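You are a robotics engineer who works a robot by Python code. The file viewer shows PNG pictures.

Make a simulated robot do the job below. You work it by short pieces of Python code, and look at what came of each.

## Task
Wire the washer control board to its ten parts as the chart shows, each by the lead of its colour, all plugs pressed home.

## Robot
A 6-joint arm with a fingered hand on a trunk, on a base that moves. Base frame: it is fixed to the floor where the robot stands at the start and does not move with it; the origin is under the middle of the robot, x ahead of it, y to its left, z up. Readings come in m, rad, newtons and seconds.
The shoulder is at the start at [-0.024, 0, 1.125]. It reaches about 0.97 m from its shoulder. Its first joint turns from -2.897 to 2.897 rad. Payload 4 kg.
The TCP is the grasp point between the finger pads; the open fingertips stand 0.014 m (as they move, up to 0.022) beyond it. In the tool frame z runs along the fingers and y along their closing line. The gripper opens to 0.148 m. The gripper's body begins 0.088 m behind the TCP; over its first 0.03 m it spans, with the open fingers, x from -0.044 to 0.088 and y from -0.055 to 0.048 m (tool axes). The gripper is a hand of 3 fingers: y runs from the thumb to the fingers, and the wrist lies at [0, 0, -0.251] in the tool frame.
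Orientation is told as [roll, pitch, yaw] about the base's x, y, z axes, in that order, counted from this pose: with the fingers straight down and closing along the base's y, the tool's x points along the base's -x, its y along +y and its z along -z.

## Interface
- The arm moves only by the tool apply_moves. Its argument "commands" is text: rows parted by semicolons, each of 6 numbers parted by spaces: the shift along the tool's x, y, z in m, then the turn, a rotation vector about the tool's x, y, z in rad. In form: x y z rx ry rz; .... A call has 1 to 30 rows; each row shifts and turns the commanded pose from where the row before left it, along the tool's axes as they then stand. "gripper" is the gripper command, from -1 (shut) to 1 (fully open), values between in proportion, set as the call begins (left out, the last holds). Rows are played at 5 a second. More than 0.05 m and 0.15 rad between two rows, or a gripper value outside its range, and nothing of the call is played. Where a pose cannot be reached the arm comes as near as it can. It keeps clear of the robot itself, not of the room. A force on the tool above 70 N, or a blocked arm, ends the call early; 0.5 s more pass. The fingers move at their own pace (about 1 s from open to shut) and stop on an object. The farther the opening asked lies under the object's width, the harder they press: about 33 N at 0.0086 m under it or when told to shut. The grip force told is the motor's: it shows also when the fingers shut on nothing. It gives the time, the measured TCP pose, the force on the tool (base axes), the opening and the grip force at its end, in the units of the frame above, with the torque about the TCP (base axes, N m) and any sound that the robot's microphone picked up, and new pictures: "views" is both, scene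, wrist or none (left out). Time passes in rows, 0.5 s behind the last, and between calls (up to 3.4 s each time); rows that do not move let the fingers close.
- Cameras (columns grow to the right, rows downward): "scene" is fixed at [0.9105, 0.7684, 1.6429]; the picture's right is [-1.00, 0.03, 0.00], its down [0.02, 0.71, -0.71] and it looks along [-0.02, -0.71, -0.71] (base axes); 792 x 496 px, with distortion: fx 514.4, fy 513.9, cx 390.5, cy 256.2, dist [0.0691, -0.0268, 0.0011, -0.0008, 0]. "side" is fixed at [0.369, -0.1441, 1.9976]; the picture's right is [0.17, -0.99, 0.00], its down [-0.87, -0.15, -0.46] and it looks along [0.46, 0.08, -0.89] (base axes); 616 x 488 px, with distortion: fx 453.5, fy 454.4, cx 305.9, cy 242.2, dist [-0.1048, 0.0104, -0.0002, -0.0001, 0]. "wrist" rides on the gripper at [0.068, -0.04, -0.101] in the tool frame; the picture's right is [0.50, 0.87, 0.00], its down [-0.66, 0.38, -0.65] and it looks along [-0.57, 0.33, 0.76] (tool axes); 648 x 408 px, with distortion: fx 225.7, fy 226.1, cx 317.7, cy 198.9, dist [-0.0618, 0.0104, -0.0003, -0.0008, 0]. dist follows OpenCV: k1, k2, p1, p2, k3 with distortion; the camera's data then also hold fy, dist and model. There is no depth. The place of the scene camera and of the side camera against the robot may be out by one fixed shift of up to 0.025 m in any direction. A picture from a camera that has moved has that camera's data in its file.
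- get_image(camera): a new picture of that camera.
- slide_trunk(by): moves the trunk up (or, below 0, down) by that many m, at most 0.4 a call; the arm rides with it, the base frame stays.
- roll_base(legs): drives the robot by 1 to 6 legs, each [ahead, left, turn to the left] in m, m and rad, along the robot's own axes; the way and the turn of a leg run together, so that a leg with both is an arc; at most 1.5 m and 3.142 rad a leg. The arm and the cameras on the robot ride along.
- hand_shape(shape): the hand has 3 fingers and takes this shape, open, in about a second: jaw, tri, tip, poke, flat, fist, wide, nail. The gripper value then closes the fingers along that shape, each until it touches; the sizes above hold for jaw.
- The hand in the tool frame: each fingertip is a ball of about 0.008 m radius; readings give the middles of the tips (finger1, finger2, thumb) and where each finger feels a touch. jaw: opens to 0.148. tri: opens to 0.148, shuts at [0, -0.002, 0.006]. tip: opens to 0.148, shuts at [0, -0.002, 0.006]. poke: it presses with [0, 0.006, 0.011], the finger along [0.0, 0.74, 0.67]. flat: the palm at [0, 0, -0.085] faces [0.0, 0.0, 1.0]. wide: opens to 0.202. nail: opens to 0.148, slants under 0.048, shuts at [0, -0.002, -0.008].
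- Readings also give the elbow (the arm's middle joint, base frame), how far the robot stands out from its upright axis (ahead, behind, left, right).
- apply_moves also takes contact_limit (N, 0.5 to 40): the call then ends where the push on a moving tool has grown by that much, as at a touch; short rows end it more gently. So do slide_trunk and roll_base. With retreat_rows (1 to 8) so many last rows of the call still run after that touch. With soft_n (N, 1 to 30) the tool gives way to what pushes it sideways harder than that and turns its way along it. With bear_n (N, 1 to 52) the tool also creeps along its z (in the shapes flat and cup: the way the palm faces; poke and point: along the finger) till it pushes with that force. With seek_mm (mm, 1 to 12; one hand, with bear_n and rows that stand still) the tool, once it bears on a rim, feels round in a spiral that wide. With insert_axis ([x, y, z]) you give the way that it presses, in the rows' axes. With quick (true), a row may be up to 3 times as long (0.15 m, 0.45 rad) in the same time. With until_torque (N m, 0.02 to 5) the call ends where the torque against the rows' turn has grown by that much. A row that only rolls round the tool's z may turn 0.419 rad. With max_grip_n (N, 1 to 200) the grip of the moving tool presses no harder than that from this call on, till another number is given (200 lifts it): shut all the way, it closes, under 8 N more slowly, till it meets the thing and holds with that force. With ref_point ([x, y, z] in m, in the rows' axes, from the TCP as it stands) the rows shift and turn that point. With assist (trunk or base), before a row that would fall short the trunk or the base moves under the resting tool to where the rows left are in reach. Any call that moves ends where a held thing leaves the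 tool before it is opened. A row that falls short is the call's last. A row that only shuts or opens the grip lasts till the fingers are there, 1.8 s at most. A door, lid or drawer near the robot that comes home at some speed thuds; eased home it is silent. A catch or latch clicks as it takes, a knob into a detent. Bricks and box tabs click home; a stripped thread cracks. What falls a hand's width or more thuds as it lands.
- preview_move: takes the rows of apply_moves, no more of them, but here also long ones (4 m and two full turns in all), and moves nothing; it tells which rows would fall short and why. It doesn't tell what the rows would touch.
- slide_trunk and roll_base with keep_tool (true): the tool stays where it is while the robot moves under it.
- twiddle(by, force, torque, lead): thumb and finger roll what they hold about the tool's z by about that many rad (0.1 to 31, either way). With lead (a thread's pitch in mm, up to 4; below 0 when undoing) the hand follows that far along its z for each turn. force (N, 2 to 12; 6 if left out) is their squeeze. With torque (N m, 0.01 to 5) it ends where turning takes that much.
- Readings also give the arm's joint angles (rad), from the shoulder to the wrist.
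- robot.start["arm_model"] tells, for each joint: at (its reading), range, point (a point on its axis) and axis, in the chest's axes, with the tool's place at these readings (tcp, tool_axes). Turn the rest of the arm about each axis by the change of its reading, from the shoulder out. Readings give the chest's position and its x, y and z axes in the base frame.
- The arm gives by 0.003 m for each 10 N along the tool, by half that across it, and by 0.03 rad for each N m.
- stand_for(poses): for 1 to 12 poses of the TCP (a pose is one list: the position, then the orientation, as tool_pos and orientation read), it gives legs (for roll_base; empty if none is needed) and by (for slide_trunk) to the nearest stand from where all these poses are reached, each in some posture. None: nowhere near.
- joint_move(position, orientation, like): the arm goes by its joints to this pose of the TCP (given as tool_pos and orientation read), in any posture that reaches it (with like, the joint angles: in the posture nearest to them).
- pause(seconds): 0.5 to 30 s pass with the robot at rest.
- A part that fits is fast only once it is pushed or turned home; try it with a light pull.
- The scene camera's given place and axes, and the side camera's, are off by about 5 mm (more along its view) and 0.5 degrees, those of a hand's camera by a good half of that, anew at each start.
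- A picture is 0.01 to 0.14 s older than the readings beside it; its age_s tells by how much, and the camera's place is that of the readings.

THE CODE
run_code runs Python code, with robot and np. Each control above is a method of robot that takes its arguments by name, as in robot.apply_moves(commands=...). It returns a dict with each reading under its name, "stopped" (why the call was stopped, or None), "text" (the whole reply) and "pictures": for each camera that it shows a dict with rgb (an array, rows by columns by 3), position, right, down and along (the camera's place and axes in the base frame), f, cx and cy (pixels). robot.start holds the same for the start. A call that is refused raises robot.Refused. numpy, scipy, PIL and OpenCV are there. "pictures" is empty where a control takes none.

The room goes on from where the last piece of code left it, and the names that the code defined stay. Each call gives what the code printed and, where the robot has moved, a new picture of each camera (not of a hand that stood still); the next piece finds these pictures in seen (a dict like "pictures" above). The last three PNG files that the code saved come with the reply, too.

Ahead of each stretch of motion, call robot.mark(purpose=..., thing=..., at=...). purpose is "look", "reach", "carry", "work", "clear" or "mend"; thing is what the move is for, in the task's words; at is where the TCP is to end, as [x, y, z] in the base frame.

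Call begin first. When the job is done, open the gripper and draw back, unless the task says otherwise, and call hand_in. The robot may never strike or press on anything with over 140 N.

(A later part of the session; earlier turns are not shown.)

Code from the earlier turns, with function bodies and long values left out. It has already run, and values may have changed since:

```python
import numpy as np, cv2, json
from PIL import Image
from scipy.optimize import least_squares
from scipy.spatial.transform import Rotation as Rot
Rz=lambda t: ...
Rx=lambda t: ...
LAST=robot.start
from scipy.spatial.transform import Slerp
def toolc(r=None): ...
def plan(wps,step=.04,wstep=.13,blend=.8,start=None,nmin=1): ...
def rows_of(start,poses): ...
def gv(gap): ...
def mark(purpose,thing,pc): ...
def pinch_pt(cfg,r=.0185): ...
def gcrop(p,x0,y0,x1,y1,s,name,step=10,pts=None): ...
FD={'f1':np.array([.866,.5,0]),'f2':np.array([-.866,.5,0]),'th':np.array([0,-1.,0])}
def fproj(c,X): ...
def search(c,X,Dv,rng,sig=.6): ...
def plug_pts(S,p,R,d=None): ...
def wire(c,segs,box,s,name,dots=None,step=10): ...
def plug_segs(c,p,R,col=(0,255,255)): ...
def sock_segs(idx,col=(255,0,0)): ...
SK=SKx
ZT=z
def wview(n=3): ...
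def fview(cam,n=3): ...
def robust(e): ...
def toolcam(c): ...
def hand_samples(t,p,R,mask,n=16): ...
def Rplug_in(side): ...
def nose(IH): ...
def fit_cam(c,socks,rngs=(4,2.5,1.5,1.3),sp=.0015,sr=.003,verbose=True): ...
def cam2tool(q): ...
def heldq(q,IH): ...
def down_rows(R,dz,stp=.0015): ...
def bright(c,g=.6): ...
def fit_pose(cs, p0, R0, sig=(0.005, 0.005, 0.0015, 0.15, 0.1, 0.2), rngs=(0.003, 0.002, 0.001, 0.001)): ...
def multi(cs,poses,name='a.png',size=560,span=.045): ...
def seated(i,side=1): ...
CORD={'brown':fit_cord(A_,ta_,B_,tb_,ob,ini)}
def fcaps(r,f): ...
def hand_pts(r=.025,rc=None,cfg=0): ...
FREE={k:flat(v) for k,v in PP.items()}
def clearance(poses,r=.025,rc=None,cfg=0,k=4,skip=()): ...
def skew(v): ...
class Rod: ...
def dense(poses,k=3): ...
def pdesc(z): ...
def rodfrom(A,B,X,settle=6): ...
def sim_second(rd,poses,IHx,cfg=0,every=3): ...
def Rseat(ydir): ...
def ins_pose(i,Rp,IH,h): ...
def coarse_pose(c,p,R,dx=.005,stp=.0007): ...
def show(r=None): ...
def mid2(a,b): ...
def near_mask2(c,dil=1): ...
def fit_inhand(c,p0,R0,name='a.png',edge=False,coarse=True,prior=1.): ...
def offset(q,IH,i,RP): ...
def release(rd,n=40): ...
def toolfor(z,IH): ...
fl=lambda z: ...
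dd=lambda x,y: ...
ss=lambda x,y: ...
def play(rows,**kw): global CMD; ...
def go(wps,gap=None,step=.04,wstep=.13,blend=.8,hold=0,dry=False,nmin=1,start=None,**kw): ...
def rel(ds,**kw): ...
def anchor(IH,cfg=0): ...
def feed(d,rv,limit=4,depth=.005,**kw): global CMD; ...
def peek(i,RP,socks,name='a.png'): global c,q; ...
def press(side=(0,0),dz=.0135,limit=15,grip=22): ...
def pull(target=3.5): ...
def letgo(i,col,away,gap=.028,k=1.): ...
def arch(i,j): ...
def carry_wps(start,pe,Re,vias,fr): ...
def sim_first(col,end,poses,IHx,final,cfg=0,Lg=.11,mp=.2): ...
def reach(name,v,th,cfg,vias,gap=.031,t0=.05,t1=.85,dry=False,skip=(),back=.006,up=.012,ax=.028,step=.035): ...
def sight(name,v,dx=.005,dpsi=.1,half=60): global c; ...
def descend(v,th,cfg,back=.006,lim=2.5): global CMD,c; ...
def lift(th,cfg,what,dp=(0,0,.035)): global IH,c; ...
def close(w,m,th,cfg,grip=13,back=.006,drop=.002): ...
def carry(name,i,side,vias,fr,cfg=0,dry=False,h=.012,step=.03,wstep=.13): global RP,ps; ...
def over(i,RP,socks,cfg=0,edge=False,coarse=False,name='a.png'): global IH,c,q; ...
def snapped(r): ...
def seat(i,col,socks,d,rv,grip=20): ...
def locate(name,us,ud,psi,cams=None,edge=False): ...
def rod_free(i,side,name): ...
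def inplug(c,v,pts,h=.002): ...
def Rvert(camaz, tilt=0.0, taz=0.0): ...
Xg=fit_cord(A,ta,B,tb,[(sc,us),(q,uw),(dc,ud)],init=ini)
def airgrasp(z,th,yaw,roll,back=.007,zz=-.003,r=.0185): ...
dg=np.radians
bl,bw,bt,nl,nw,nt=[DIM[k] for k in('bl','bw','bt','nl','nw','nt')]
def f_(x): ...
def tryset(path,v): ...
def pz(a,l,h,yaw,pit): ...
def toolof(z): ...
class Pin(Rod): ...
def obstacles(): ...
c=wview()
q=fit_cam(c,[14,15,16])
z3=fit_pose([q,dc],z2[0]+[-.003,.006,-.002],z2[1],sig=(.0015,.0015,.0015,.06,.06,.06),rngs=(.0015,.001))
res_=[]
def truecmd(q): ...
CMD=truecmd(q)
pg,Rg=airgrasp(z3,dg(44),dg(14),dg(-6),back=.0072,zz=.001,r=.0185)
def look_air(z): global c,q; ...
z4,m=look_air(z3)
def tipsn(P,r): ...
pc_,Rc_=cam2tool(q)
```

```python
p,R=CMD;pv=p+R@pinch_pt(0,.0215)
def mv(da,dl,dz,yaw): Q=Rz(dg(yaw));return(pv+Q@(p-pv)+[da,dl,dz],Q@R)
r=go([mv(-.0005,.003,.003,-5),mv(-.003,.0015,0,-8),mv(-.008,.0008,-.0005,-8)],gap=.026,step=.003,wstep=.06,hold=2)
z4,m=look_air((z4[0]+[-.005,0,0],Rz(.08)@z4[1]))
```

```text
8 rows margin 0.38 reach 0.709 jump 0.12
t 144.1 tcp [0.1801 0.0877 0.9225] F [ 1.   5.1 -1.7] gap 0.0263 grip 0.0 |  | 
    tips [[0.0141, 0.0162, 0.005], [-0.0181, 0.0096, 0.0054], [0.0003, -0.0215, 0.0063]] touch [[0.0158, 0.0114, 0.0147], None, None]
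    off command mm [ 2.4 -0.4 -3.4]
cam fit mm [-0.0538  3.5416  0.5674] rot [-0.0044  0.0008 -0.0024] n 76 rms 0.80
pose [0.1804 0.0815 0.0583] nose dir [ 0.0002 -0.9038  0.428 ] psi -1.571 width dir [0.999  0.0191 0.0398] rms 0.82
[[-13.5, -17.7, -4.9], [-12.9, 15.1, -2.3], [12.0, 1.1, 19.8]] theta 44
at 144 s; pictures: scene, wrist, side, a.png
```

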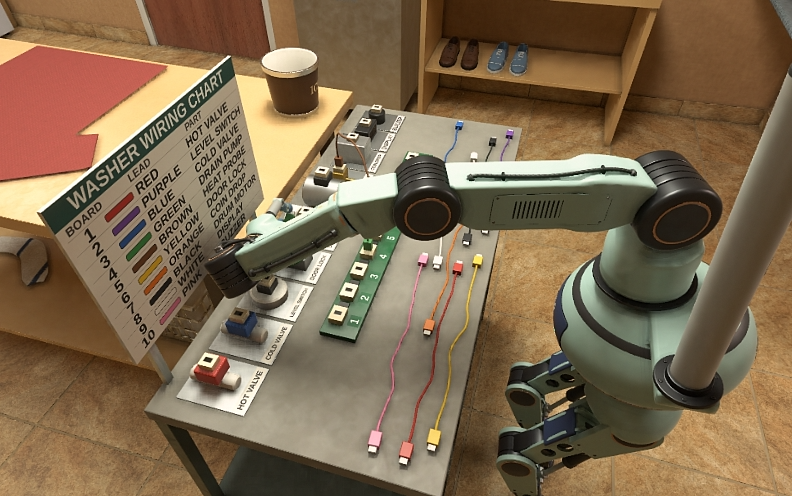

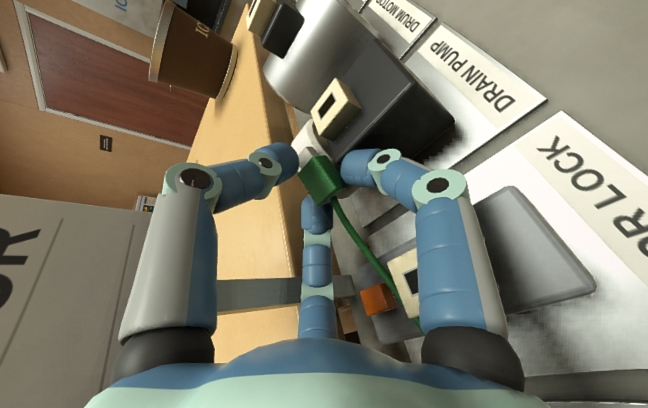

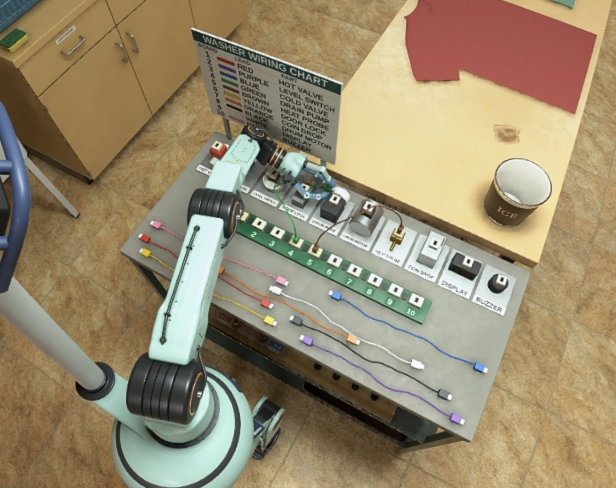

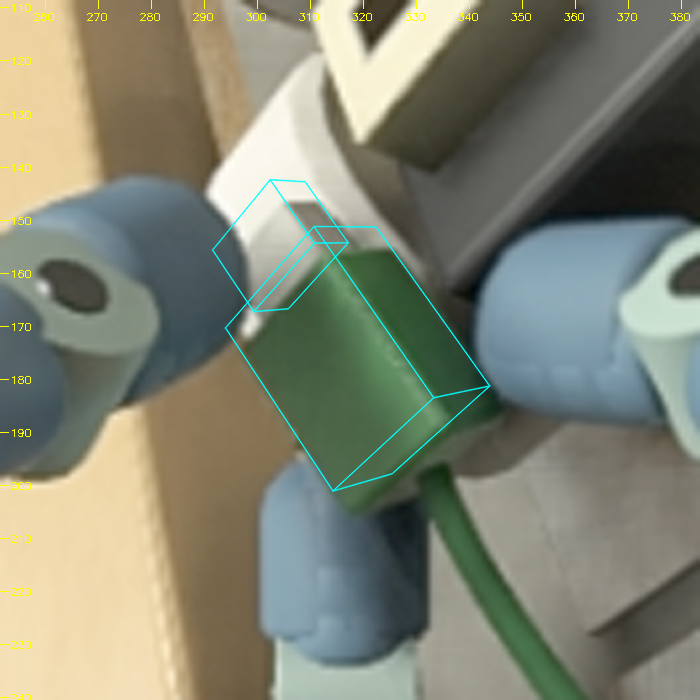

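```python
z4,m=look_air((z4[0]-z4[1][:,0]*.004,z4[1]))
pc_,Rc_=cam2tool(q);print('cmd',CMD[0],'cam',pc_,'meas',toolc()[0],Rot.from_matrix(Rc_@CMD[1].T).as_rotvec())
print(np.round(np.array(LAST['fingertips'])@Rc_.T+pc_-[0,0,ZT],4),np.round(np.array(LAST['touch'][0])@Rc_.T+pc_-[0,0,ZT],4))
print(np.round((tipsn((pc_,Rc_),.0215)-z4[0])@z4[1]*1e3,1))
```

```text
cam fit mm [-0.0645  2.1841  0.5408] rot [-0.0035 -0.0006 -0.0053] n 86 rms 0.88
pose [0.1801 0.0838 0.0568] nose dir [ 0.0112 -0.9252  0.3792] psi -1.559 width dir [0.9991 0.0259 0.0337] rms 0.78
[[-9.7, -16.6, -7.1], [-8.9, 16.2, -4.3], [14.7, 1.8, 19.0]] theta 47
cmd [0.1777 0.0881 0.9259] cam [0.1789 0.0905 0.9217] meas [0.1801 0.0877 0.9225] [-0.0024 -0.0053 -0.0009]
[[0.1637 0.0896 0.046 ]
 [0.1963 0.0908 0.0499]
 [0.1813 0.0774 0.08  ]] [0.1633 0.0788 0.0473]
[[ -4.7 -20.3  -3.5]
 [ -9.3  16.6  -5.6]
 [ 14.5   2.1  19.2]]
at 144 s; pictures: a.png
```

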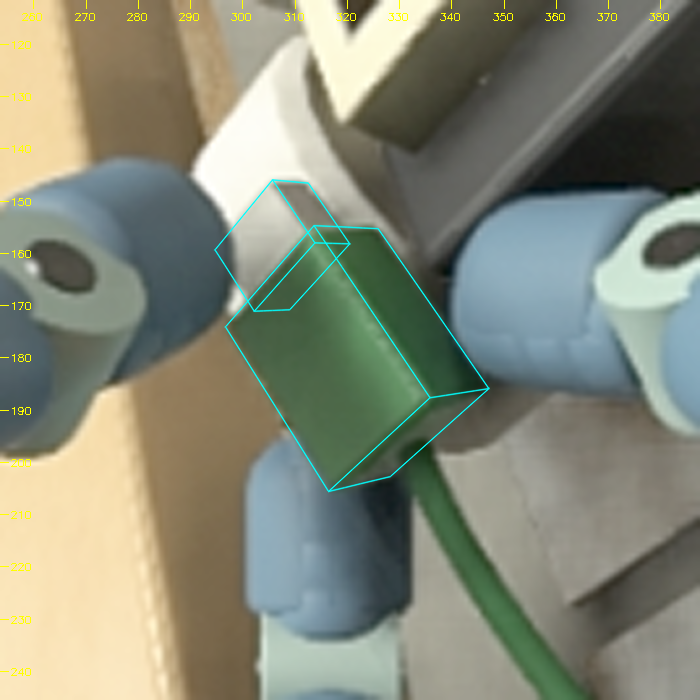

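```python
r=rel([[0,.0003,.0015],[0,.0003,.0015],[0,0,0]])
r=rel([[0,0,0]]*5,gripper=-1,max_grip_n=5)
z4,m=look_air(z4)
```

```text
t 145.4 tcp [0.18   0.0859 0.9258] F [-0.1  0.4  2.4] gap 0.0258 grip 0.0 |  | 
    tips [[0.0196, 0.0069, 0.006], [-0.0181, 0.0096, 0.0054], [0.0003, -0.0215, 0.0063]] touch [[0.0204, 0.0119, 0.0119], None, None]
    off command mm [ 2.3 -2.8 -3.1]
t 147.1 tcp [0.1801 0.0864 0.9254] F [0.  0.5 1.7] gap 0.012 grip 5.1 |  | 
    tips [[0.0157, 0.007, 0.0041], [-0.0137, 0.0074, 0.0059], [-0.0008, -0.0078, 0.0055]] touch [[0.01, 0.0055, 0.005], [-0.0079, 0.0082, 0.0055], [0.0001, -0.0027, 0.0093]]
    off command mm [ 2.4 -2.3 -3.5]
cam fit mm [-1.4332  1.7746 -1.0727] rot [-0.0048 -0.0012 -0.0009] n 96 rms 0.93
pose [0.18   0.0839 0.055 ] nose dir [ 0.0061 -0.933   0.3599] psi -1.564 width dir [0.9984 0.0257 0.0497] rms 0.83
[[0.0, -16.5, 5.3], [-2.7, 12.6, 1.6], [8.5, 2.0, 14.3]] theta 49
at 147 s; pictures: scene, wrist, side, a.png
```

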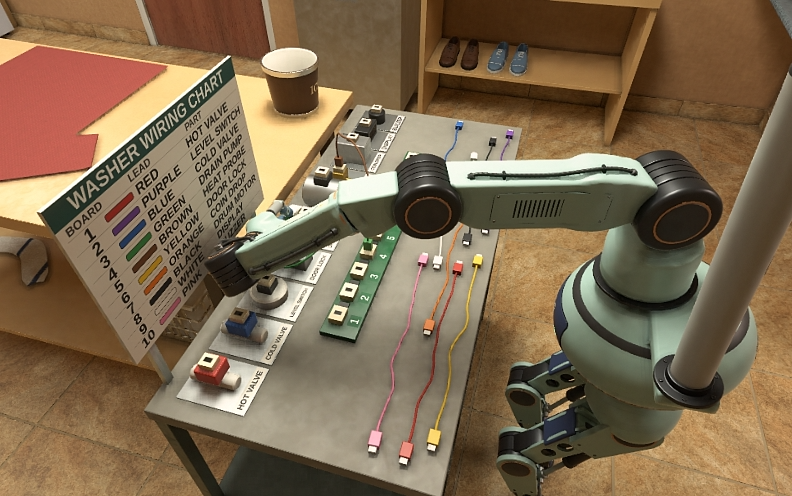

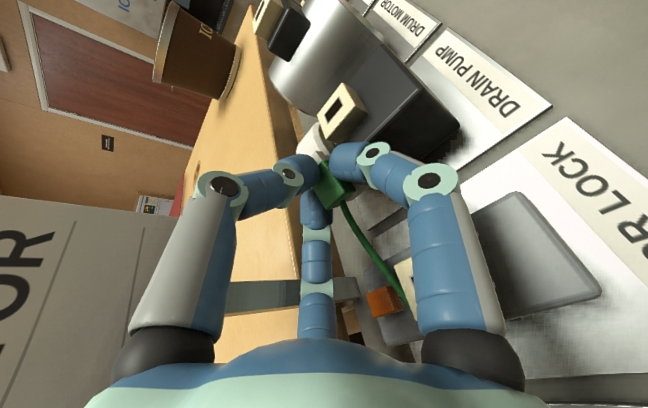

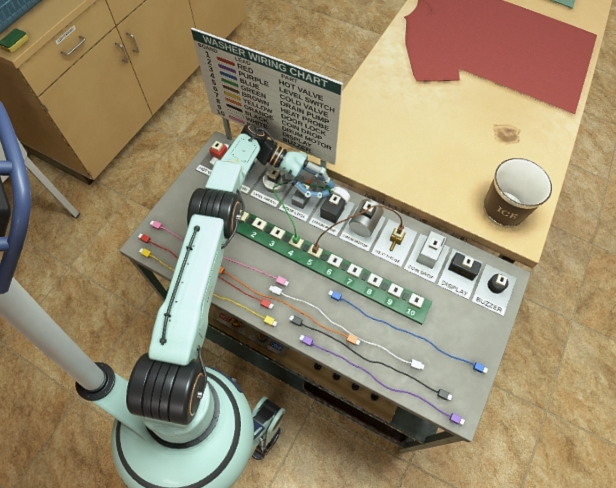

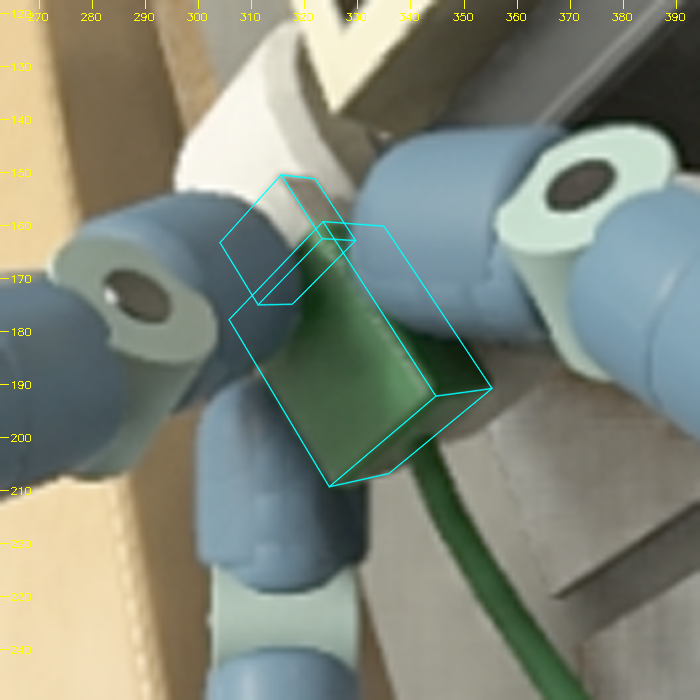

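```python
p,R=cam2tool(q);IH0=(R.T@(z4[0]-p),R.T@z4[1])
def contactfit(c,IH0,rad=.006,prior=(.002,.08),name='a.png'):
    # edge fit in the wrist picture, with the three tips held on the plug's faces
    t=toolcam(c);mask=near_mask2(c);tp=np.array(LAST['fingertips']);hb=np.array([bl,bw,bt])/2
    P_=lambda x:(IH0[0]+x[:3],IH0[1]@Rot.from_rotvec(x[3:]).as_matrix());x=np.zeros(6)
    def con(y):
        p_,R_=P_(y);return (np.linalg.norm(np.maximum(np.abs((tp-p_)@R_)-hb,0),axis=1)-rad)/.0005
    for rg in(2.5,1.8,1.3,1.3):
        S=hand_samples(t,*P_(x),mask);Xp,Dv=plug_pts(S,*P_(x));u,n,ok,g_=search(t,Xp,Dv,rg);S,u,n=S[ok],u[ok],n[ok]
        o=least_squares(lambda y:np.r_[robust(((fproj(t,plug_pts(S,*P_(y))[0])-u)*n).sum(1)/.7),con(y),y[:3]/prior[0],y[3:]/prior[1]],x,x_scale=[1e-3]*3+[.05]*3);x=o.x
    p_,R_=P_(x);print('in hand: theta %.1f'%np.degrees(np.arcsin(R_[2,0])),'tips',np.round((tp-p_)@R_*1e3,1).tolist(),'n',len(S),'rms %.2f'%np.sqrt(np.mean(o.fun**2)),'moved',np.round(x[:3]*1e3,1),np.round(x[3:],2))
    if name:
        t2=dict(t);t2['rgb']=bright(t,.7);wire(t2,plug_segs(t,p_,R_),(280,135,370,220),8,name,dots=u)
    return p_,R_
IH=contactfit(c,IH0,rad=.0063)
```

```text
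in hand: theta 50.9 tips [[0.5, -15.2, 2.4], [-1.3, 14.2, 0.4], [9.1, 2.5, 12.7]] n 95 rms 0.59 moved [ 1.5 -0.7 -2.1] [-0.06  0.03  0.03]
at 147 s; pictures: a.png
```

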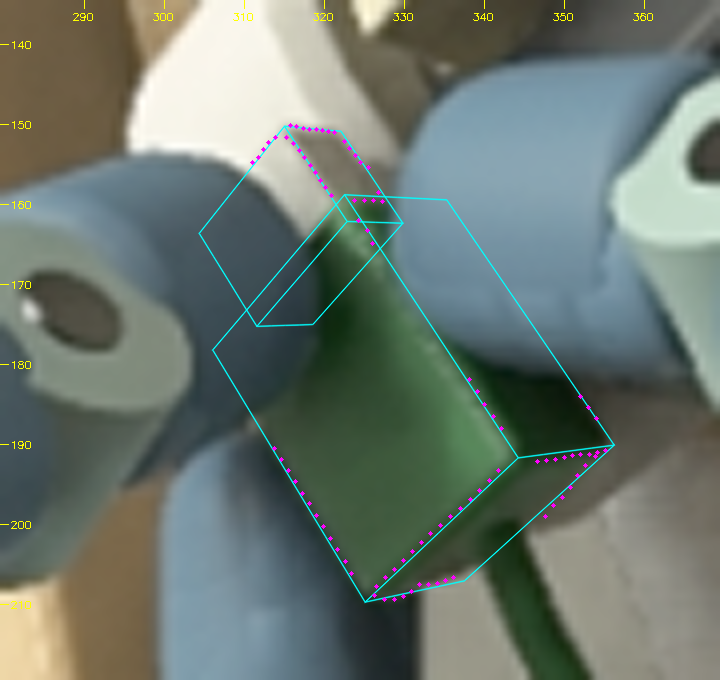

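```python
CMD=toolc();FREE.pop('greenR',None);CORD.pop('green',None);RP=Rplug_in(-1)
pe,Re=ins_pose(14,RP,IH,.012);sl=Slerp([0,1],Rot.from_matrix([CMD[1],Re]))
wps=[(CMD[0]+[-.003,.002,.008],sl(.01).as_matrix()),(np.array([.150,.090,ZT+.095]),sl(.2).as_matrix()),(np.array([.140,.080,ZT+.108]),sl(.6).as_matrix())]
ps=go(wps,dry=True,step=.015,wstep=.13);cl=[clearance([p],r=.0165,rc=.008,k=1)[0] for p in ps];print(cl)
if min(v[0][0] for v in cl[2:])>4:
    mark('carry','green plug to drain pump',pe);r=go(wps,step=.015,wstep=.13,hold=1,gripper=-1,max_grip_n=7);c=wview();IH=contactfit(c,IH,rad=.006,prior=(.003,.15))
```

```text
11 rows margin 0.40 reach 0.702 jump 0.15
[((2.4, 0, 0), 'part14'), ((10.1, 0, 0), 'part14'), ((16.9, 0, 0), 'part14'), ((23.0, 0, 0), 'part14'), ((26.5, 0, 0), 'part14'), ((28.5, 0, 0), 'part14'), ((30.6, 0, 0), 'part14'), ((31.5, 0, 24), 'sock14'), ((31.9, 0, 24), 'sock14'), ((32.3, 0, 24), 'sock14'), ((32.6, 0, 24), 'sock14')]
12 rows margin 0.40 reach 0.702 jump 0.15
t 149.7 tcp [0.141  0.0784 0.9701] F [1.3 0.  0. ] gap 0.0106 grip 7.0 |  | 
    tips [[0.0157, 0.007, 0.0041], [-0.014, 0.0084, 0.0053], [0.0008, -0.0065, 0.0044]] touch [[0.01, 0.0066, 0.0049], [-0.0078, 0.0083, 0.005], [0.0009, -0.0014, 0.0083]]
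    off command mm [ 1.  -1.6  2.3]
in hand: theta 54.0 tips [[0.2, -14.8, 1.8], [-1.8, 14.8, 0.9], [7.2, 0.3, 13.1]] n 85 rms 0.55 moved [ 0.4  0.4 -0.1] [-0.06  0.05  0.03]
at 150 s; pictures: scene, wrist, side, a.png
```

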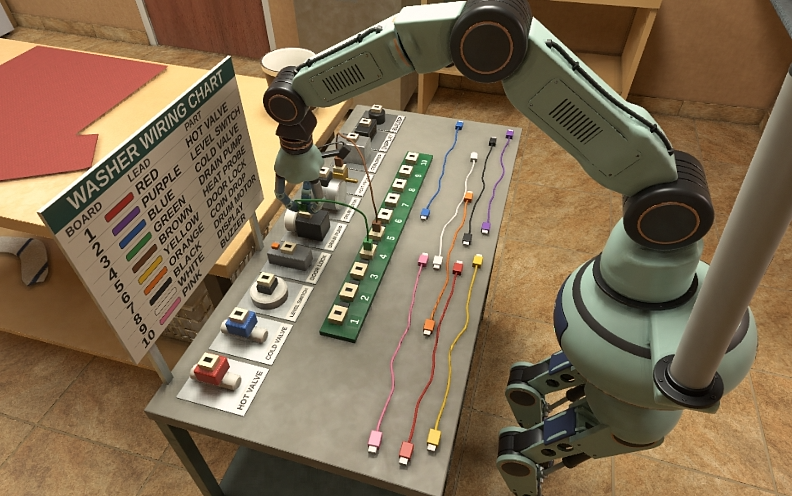

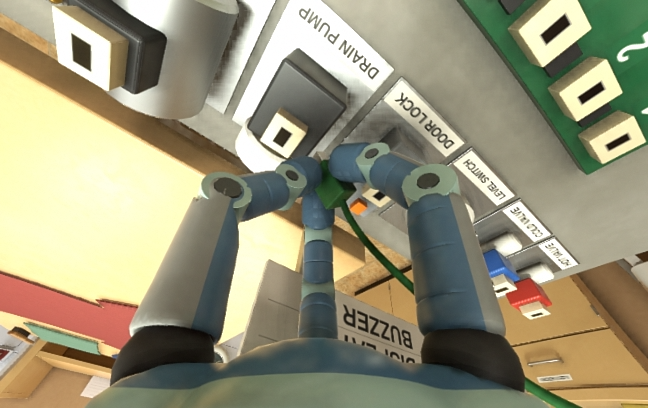

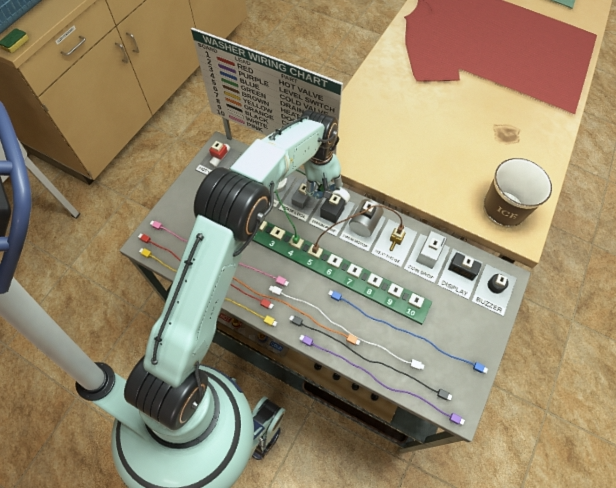

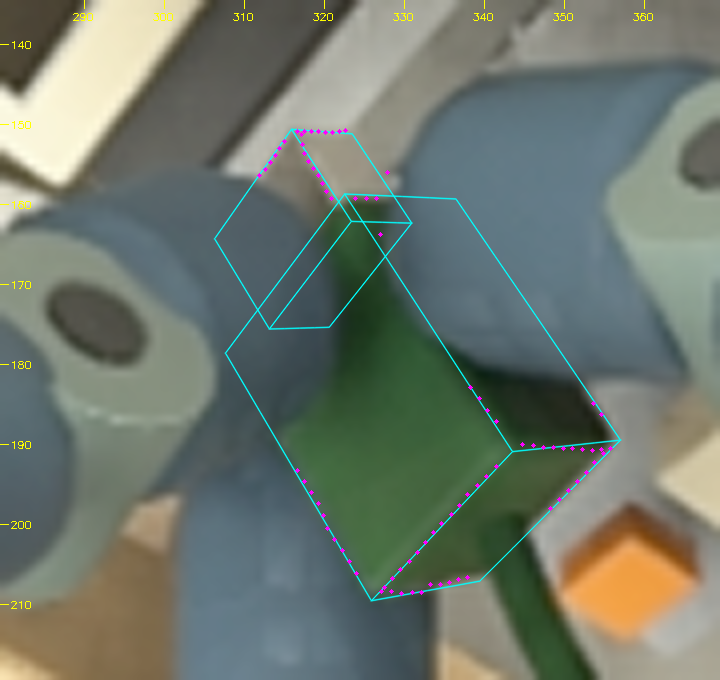

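```python
def over(i,RP,socks,cfg=0,name='a.png',rad=.006):
    global IH,q,c
    c=wview();IH=contactfit(c,IH,rad=rad,prior=(.002,.1),name=None);q=fit_cam(c,socks);d,rv=offset(q,IH,i,RP);q2=dict(q);q2['rgb']=bright(q,.65)
    wire(q2,sock_segs(socks)+plug_segs(q,*heldq(q,IH)),(265,105,370,215),7,name,dots=q['dots']);return d,rv
RPt=Rx(dg(-6))@RP   # the plug goes in leaning 6 degrees, the hand that much more upright
pe,Re=ins_pose(14,RPt,IH,.008);print(np.degrees(np.arccos(-Re[2,2])))
wps=[(pe+[-.004,.014,.008],Slerp([0,1],Rot.from_matrix([CMD[1],Re]))(.85).as_matrix()),(pe,Re)]
ps=go(wps,dry=True,step=.012,wstep=.12);cl=[clearance([p],r=.0165,rc=.007,k=2) for p in ps];print(cl[-3:])
assert np.degrees(np.arccos(-Re[2,2]))<33
r=go(wps,step=.012,wstep=.12,hold=2);d,rv=over(14,RPt,[13,14,15])
```

```text
30.0400522426098
7 rows margin 0.80 reach 0.658 jump 0.14
[[((-8.8, 0, 42), 'cord brown'), ((19.8, 0, 24), 'sock14')], [((-3.8, 0, 42), 'cord brown'), ((15.0, 0, 24), 'sock14')], [((1.9, 0, 42), 'cord brown'), ((11.9, 0, 33), 'sock15')]]
9 rows margin 0.80 reach 0.658 jump 0.14
t 151.9 tcp [0.1544 0.041  0.9535] F [-0.2 -0.1 -0.3] gap 0.0106 grip 6.9 |  | 
    tips [[0.0157, 0.007, 0.0041], [-0.0129, 0.0084, 0.0061], [-0.0002, -0.0059, 0.0051]] touch [[0.0099, 0.0068, 0.0049], [-0.0082, 0.0081, 0.0045], [-0.0001, -0.0007, 0.0091]]
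    off command mm [ 0.4 -0.8  1.1]
in hand: theta 56.4 tips [[-0.2, -14.7, 1.1], [-1.0, 14.0, 0.6], [6.8, 1.1, 12.3]] n 90 rms 0.60 moved [ 0.2 -0.3 -0. ] [-0.03  0.04  0.01]
cam fit mm [-0.4769 -0.2342 -0.8915] rot [-0.0069 -0.003  -0.0044] n 87 rms 0.78
nose - slot mm [ 1.2 -0.7  8.1] plug rot [ 0.033 -0.013  0.029]
at 152 s; pictures: scene, wrist, side, a.png
```

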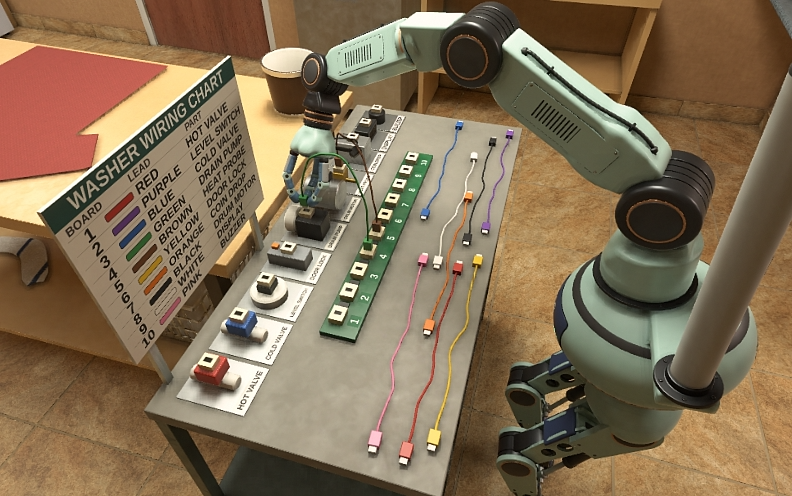

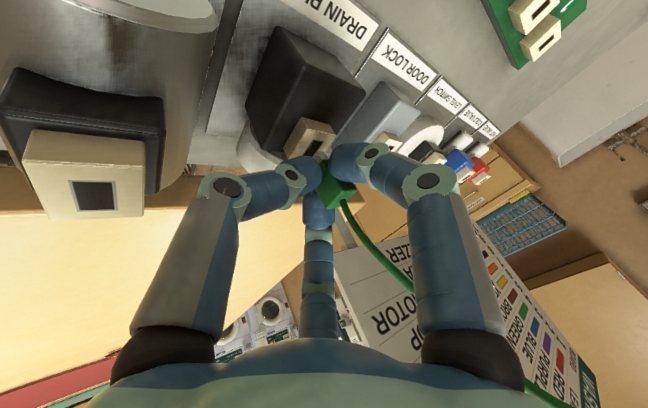

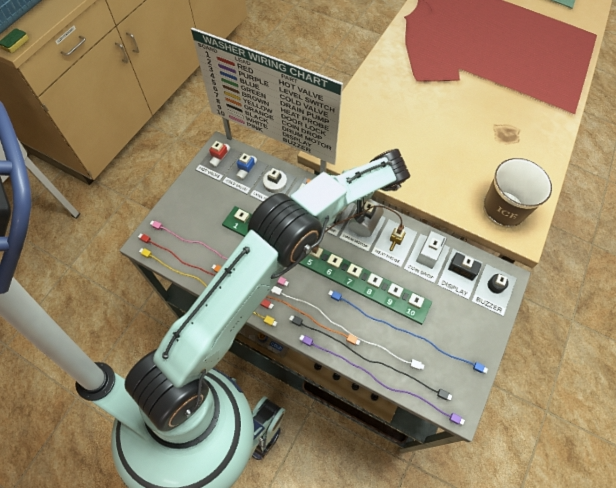

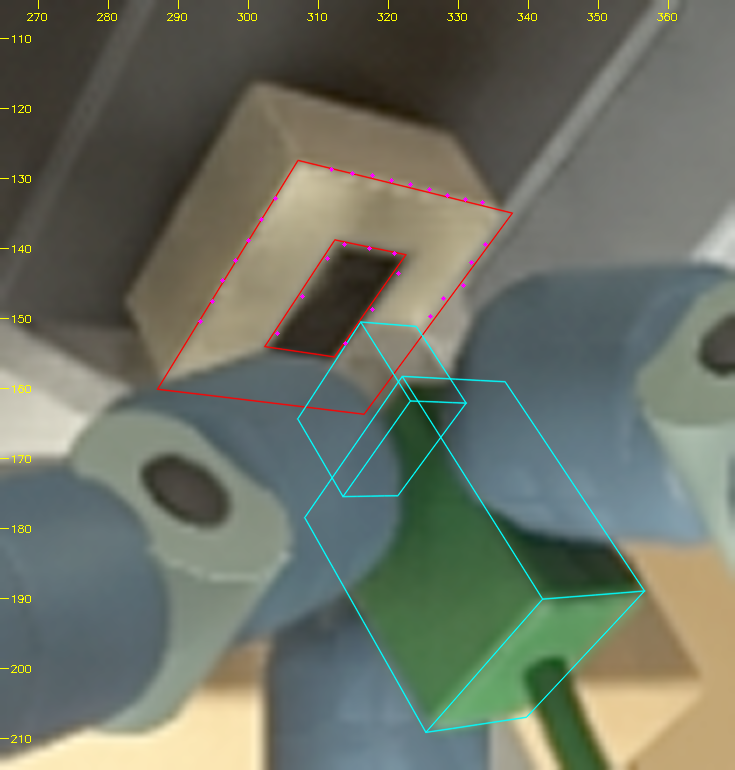

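```python
mark('work','green plug into drain pump',toolc()[0]-[0,0,.017])
r=feed(d,rv);d,rv=over(14,RP,[13,14,15]);p,R=cam2tool(q);print('tilt',np.degrees(np.arccos(-R[2,2])))
```

```text
t 154.1 tcp [0.1533 0.0419 0.9445] F [ 0.5 -1.3  0.2] gap 0.0112 grip 6.9 | stopped in row 7: the force on the tool changed by as much as was aske | 
    tips [[0.0149, 0.0072, 0.0049], [-0.0129, 0.0085, 0.005], [0.0, -0.0066, 0.005]] touch [[0.0098, 0.0076, 0.005], [-0.0077, 0.0077, 0.0048], [0.0001, -0.0009, 0.0084]]
    off command mm [0. 0. 0.]
in hand: theta 57.8 tips [[0.5, -14.0, 0.9], [-1.3, 13.8, 1.0], [7.3, 0.7, 13.2]] n 90 rms 0.71 moved [-0.2  0.3 -0.3] [0.02 0.02 0.02]
cam fit mm [ 1.4884 -0.9494 -1.3891] rot [-0.0012 -0.0017  0.0007] n 53 rms 0.68
nose - slot mm [ 0.4  1.1 -1.6] plug rot [-0.07  -0.018 -0.005]
tilt 28.323469284378685
at 154 s; pictures: scene, wrist, side, a.png
```

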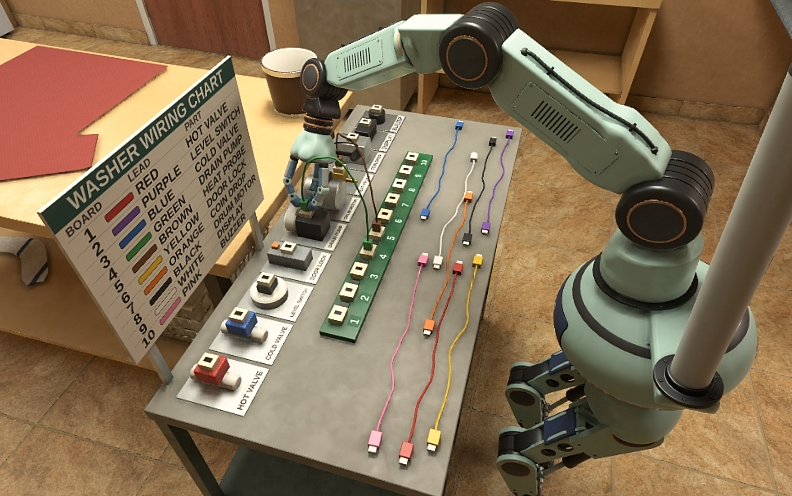

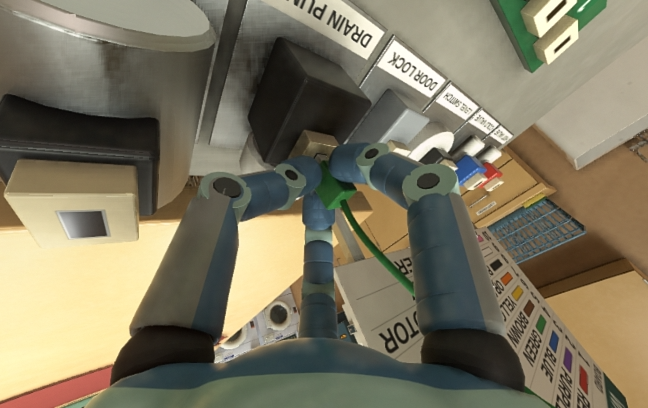

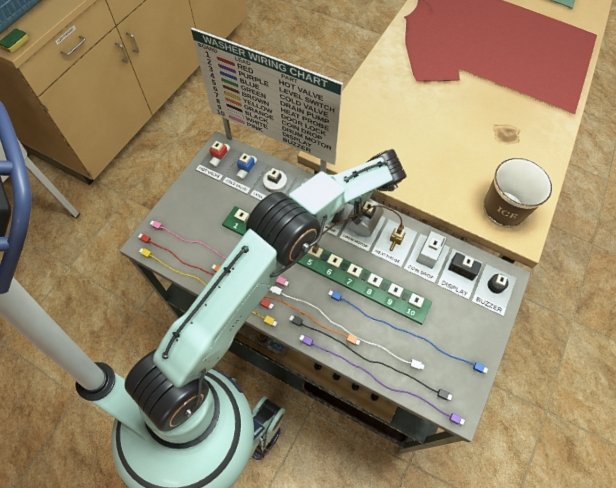

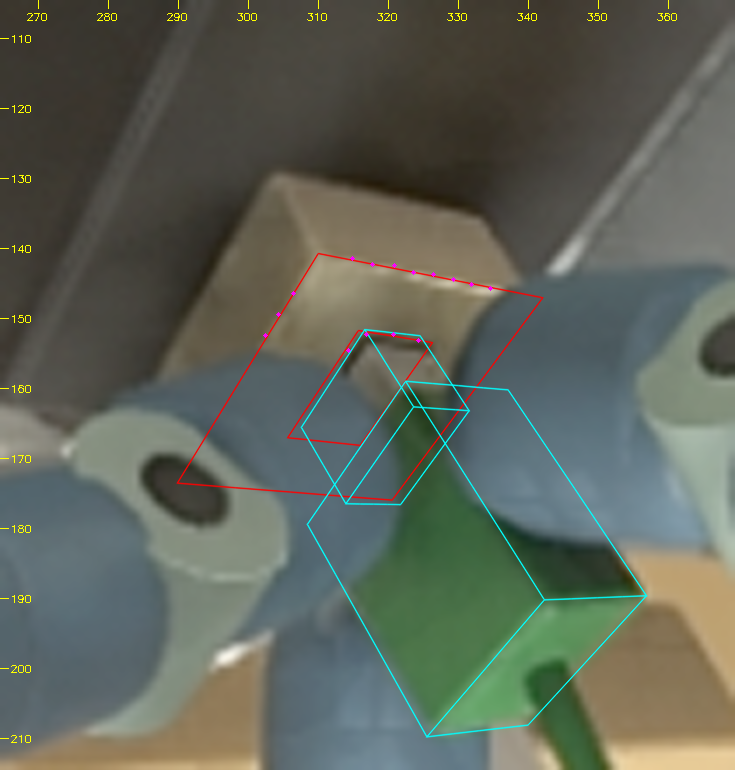

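```python
p,R=CMD;pv=p+R@np.array(LAST['fingertips'])[:2].mean(0);Q=Rx(dg(-7))
r=go([(p+[0,-.001,-.0012],R),(pv+Q@(p-pv)+[0,-.0038,-.0018],Q@R)],step=.002,wstep=.04,hold=2)
IH=(IH[0],IH[1]);pvt=np.array(LAST['fingertips'])[:2].mean(0);Qh=Rot.from_rotvec(IH[1][:,1]*dg(6)).as_matrix();IH=(pvt+Qh@(IH[0]-pvt),Qh@IH[1])
d,rv=over(14,RP,[13,14,15]);p,R=cam2tool(q);print('tilt',np.degrees(np.arccos(-R[2,2])))
```

```text
7 rows margin 0.83 reach 0.655 jump 0.04
t 155.7 tcp [0.1539 0.0383 0.9437] F [0.4 0.3 1.5] gap 0.0101 grip 7.0 |  | 
    tips [[0.0153, 0.0068, 0.0052], [-0.0148, 0.0067, 0.0049], [0.0003, -0.004, 0.0049]] touch [[0.0102, 0.0056, 0.0051], [-0.0078, 0.0064, 0.0045], [0.0002, 0.0021, 0.0062]]
    off command mm [ 0.6  0.  -0.1]
in hand: theta 74.6 tips [[1.1, -14.7, 1.5], [-0.2, 15.3, 3.0], [3.1, -0.2, 12.6]] n 73 rms 0.57 moved [-0.3  0.5 -0.4] [-0.01  0.19  0.02]
cam fit mm [ 0.7856 -0.2513  0.1193] rot [-0.0033 -0.0009  0.0046] n 43 rms 0.71
nose - slot mm [-0.2  1.1 -1.2] plug rot [ 0.092 -0.045  0.019]
tilt 21.095362622668848
at 156 s; pictures: scene, wrist, side, a.png
```

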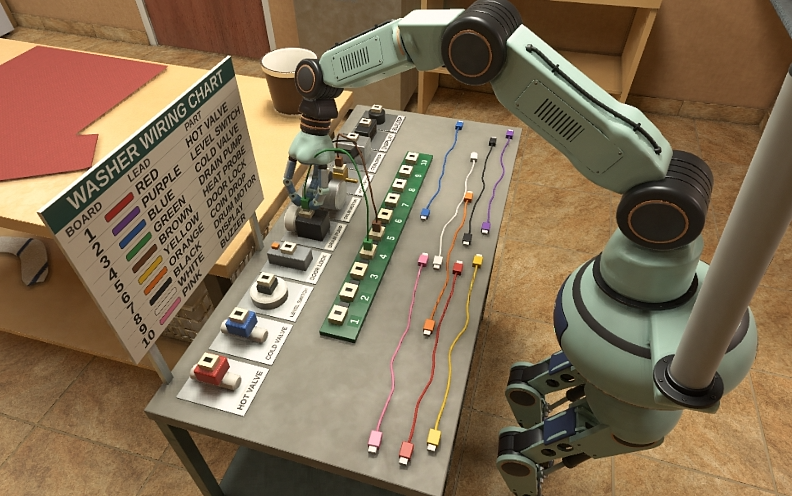

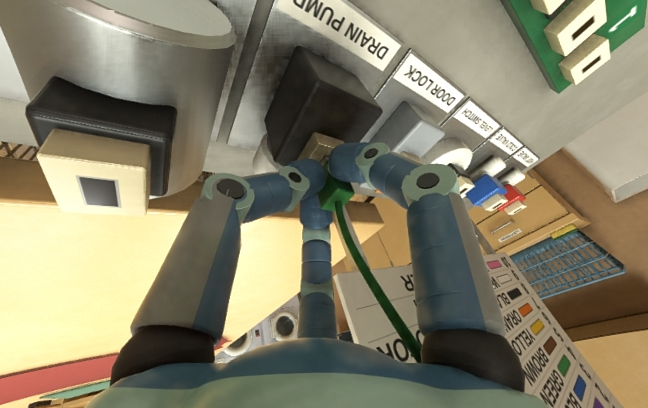

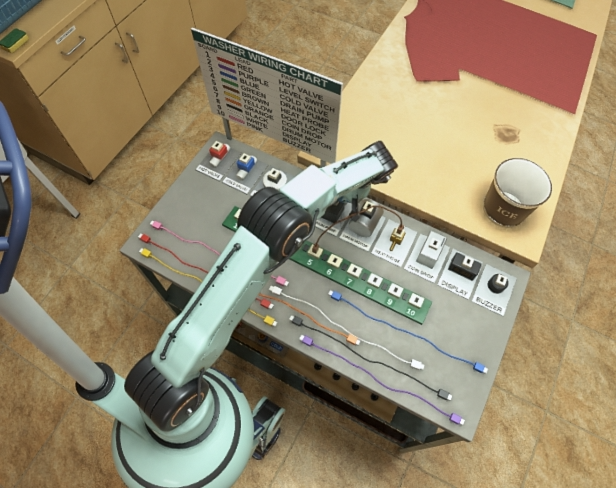

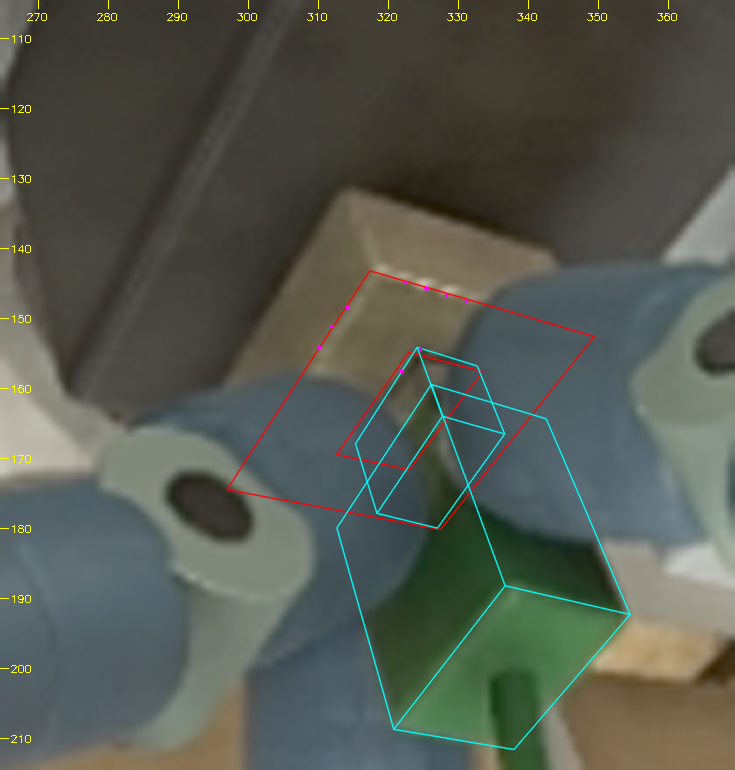

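```python
p,R=CMD;pv=p+R@nose(IH);Q=Rot.from_rotvec([-.05,.025,0]).as_matrix();P1=(pv+Q@(p-pv)+[0,.001,0],Q@R)
s0,ps=plan([P1],step=.002,wstep=.03,start=CMD,nmin=3)
r=play(rows_of(s0,ps)+down_rows(P1[1],.0175,.0022),gripper=-1,max_grip_n=24,contact_limit=24)
d,rv=peek(14,RP,[13,14,15],'b.png')
```

```text
t 158.3 tcp [0.154  0.0393 0.9362] F [-2.8  0.3 20.2] gap 0.0111 grip 23.6 |  | snap
    tips [[0.0154, 0.0066, 0.0041], [-0.0119, 0.0059, 0.0042], [0.0002, -0.0006, 0.0014]] touch [[0.0125, 0.0045, 0.0075], [-0.0075, 0.0061, 0.0045], [-0.0002, 0.0034, 0.0032]]
    heard: snap
    off command mm [ 0.1 -1.1  9.3]
nose - slot mm [-0.3  0.7 -9.4] plug rot [ 0.052 -0.02   0.012]
at 158 s; pictures: scene, wrist, side, b.png
```

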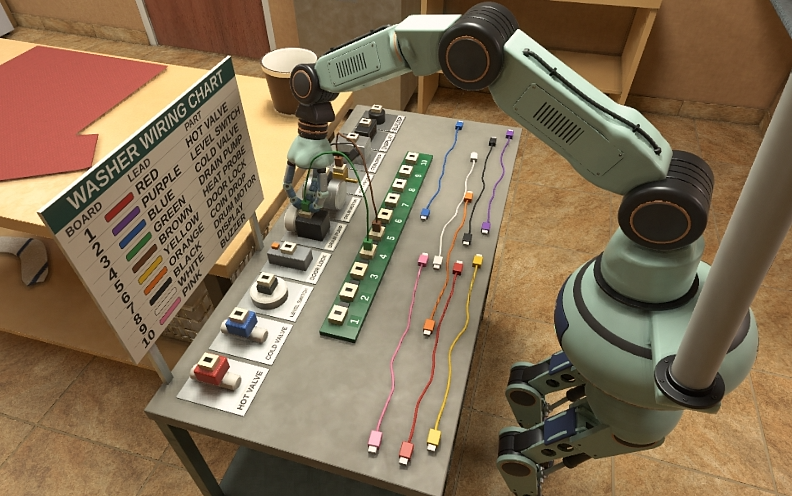

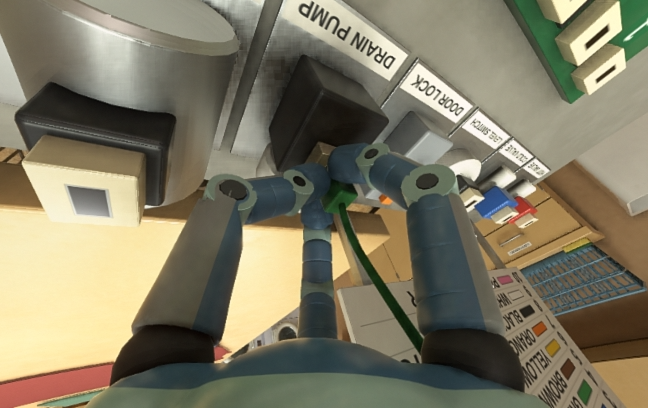

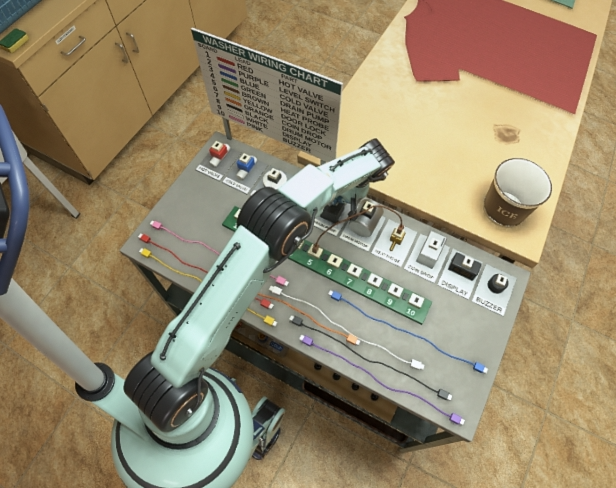

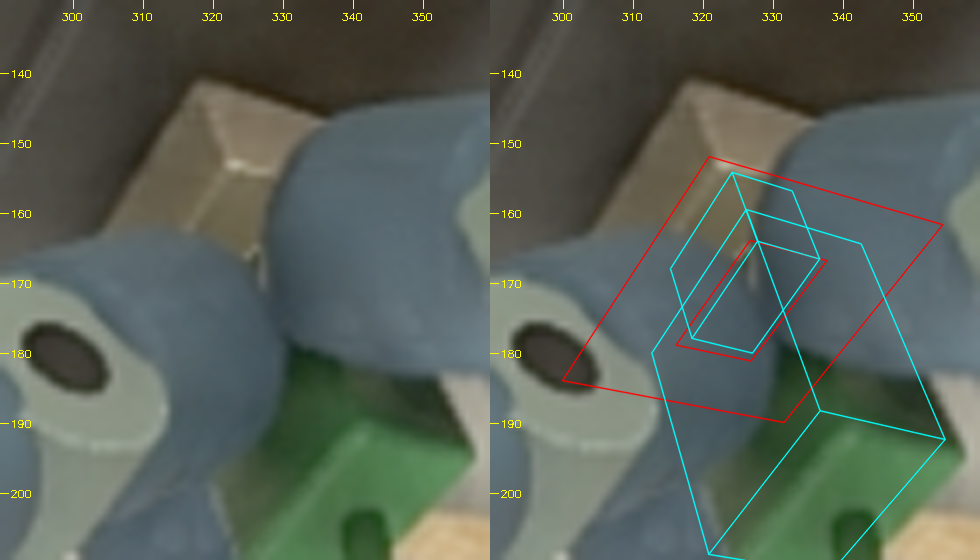

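```python
r=pull(3.5)
CMD=toolc();mark('clear','green plug',CMD[0]+[0,0,.008]);r=rel([[0,0,.002],[0,.002,.004],[0,0,0]],gripper=gv(.03))
def flush(i,side,socks,name='a.png'):
    global c,q
    c=wview();q=fit_cam(c,socks,verbose=False);z=seated(i,side);z1=fit_pose([q],*z,sig=(.0003,.0003,.003,.02,.03,.03),rngs=(.002,.0015,.001));print('proud by mm %.1f'%((z1[0][2]-z[0][2])*1e3))
    q2=dict(q);q2['rgb']=bright(q,.6);u=fproj(q,SK[i][None]+[0,0,.008])[0].astype(int);box=(u[0]-40,u[1]-45,u[0]+40,u[1]+45)
    Image.fromarray(np.hstack([gcrop(q2,*box,7,None),wire(q2,sock_segs([i])+plug_segs(q,*z),box,7,None)])).save(name)
flush(14,-1,[13,14,15])
```

```text
t 160.3 tcp [0.154  0.0408 0.9373] F [-1.8 -1.8 -4. ] gap 0.0108 grip 24.0 |  | 
    tips [[0.0152, 0.005, 0.0035], [-0.0123, 0.0034, 0.0044], [-0.0001, -0.0011, 0.0018]] touch [[0.0096, 0.0045, 0.0062], [-0.0082, 0.0033, 0.0039], [0.0001, 0.0022, 0.0032]]
    off command mm [ 0.1  0.4 -2.1]
t 161.4 tcp [0.1539 0.0427 0.9457] F [-0.5  0.5 -0.1] gap 0.0329 grip 0.1 |  | 
    off command mm [-0.1 -0.   2.4]
pose [0.1527 0.0508 0.0766] nose dir [ 0.0274 -0.0225 -0.9994] psi -0.687 width dir [0.9996 0.0042 0.0273] rms 0.84
proud by mm 2.4
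at 161 s; pictures: scene, wrist, side, a.png
```

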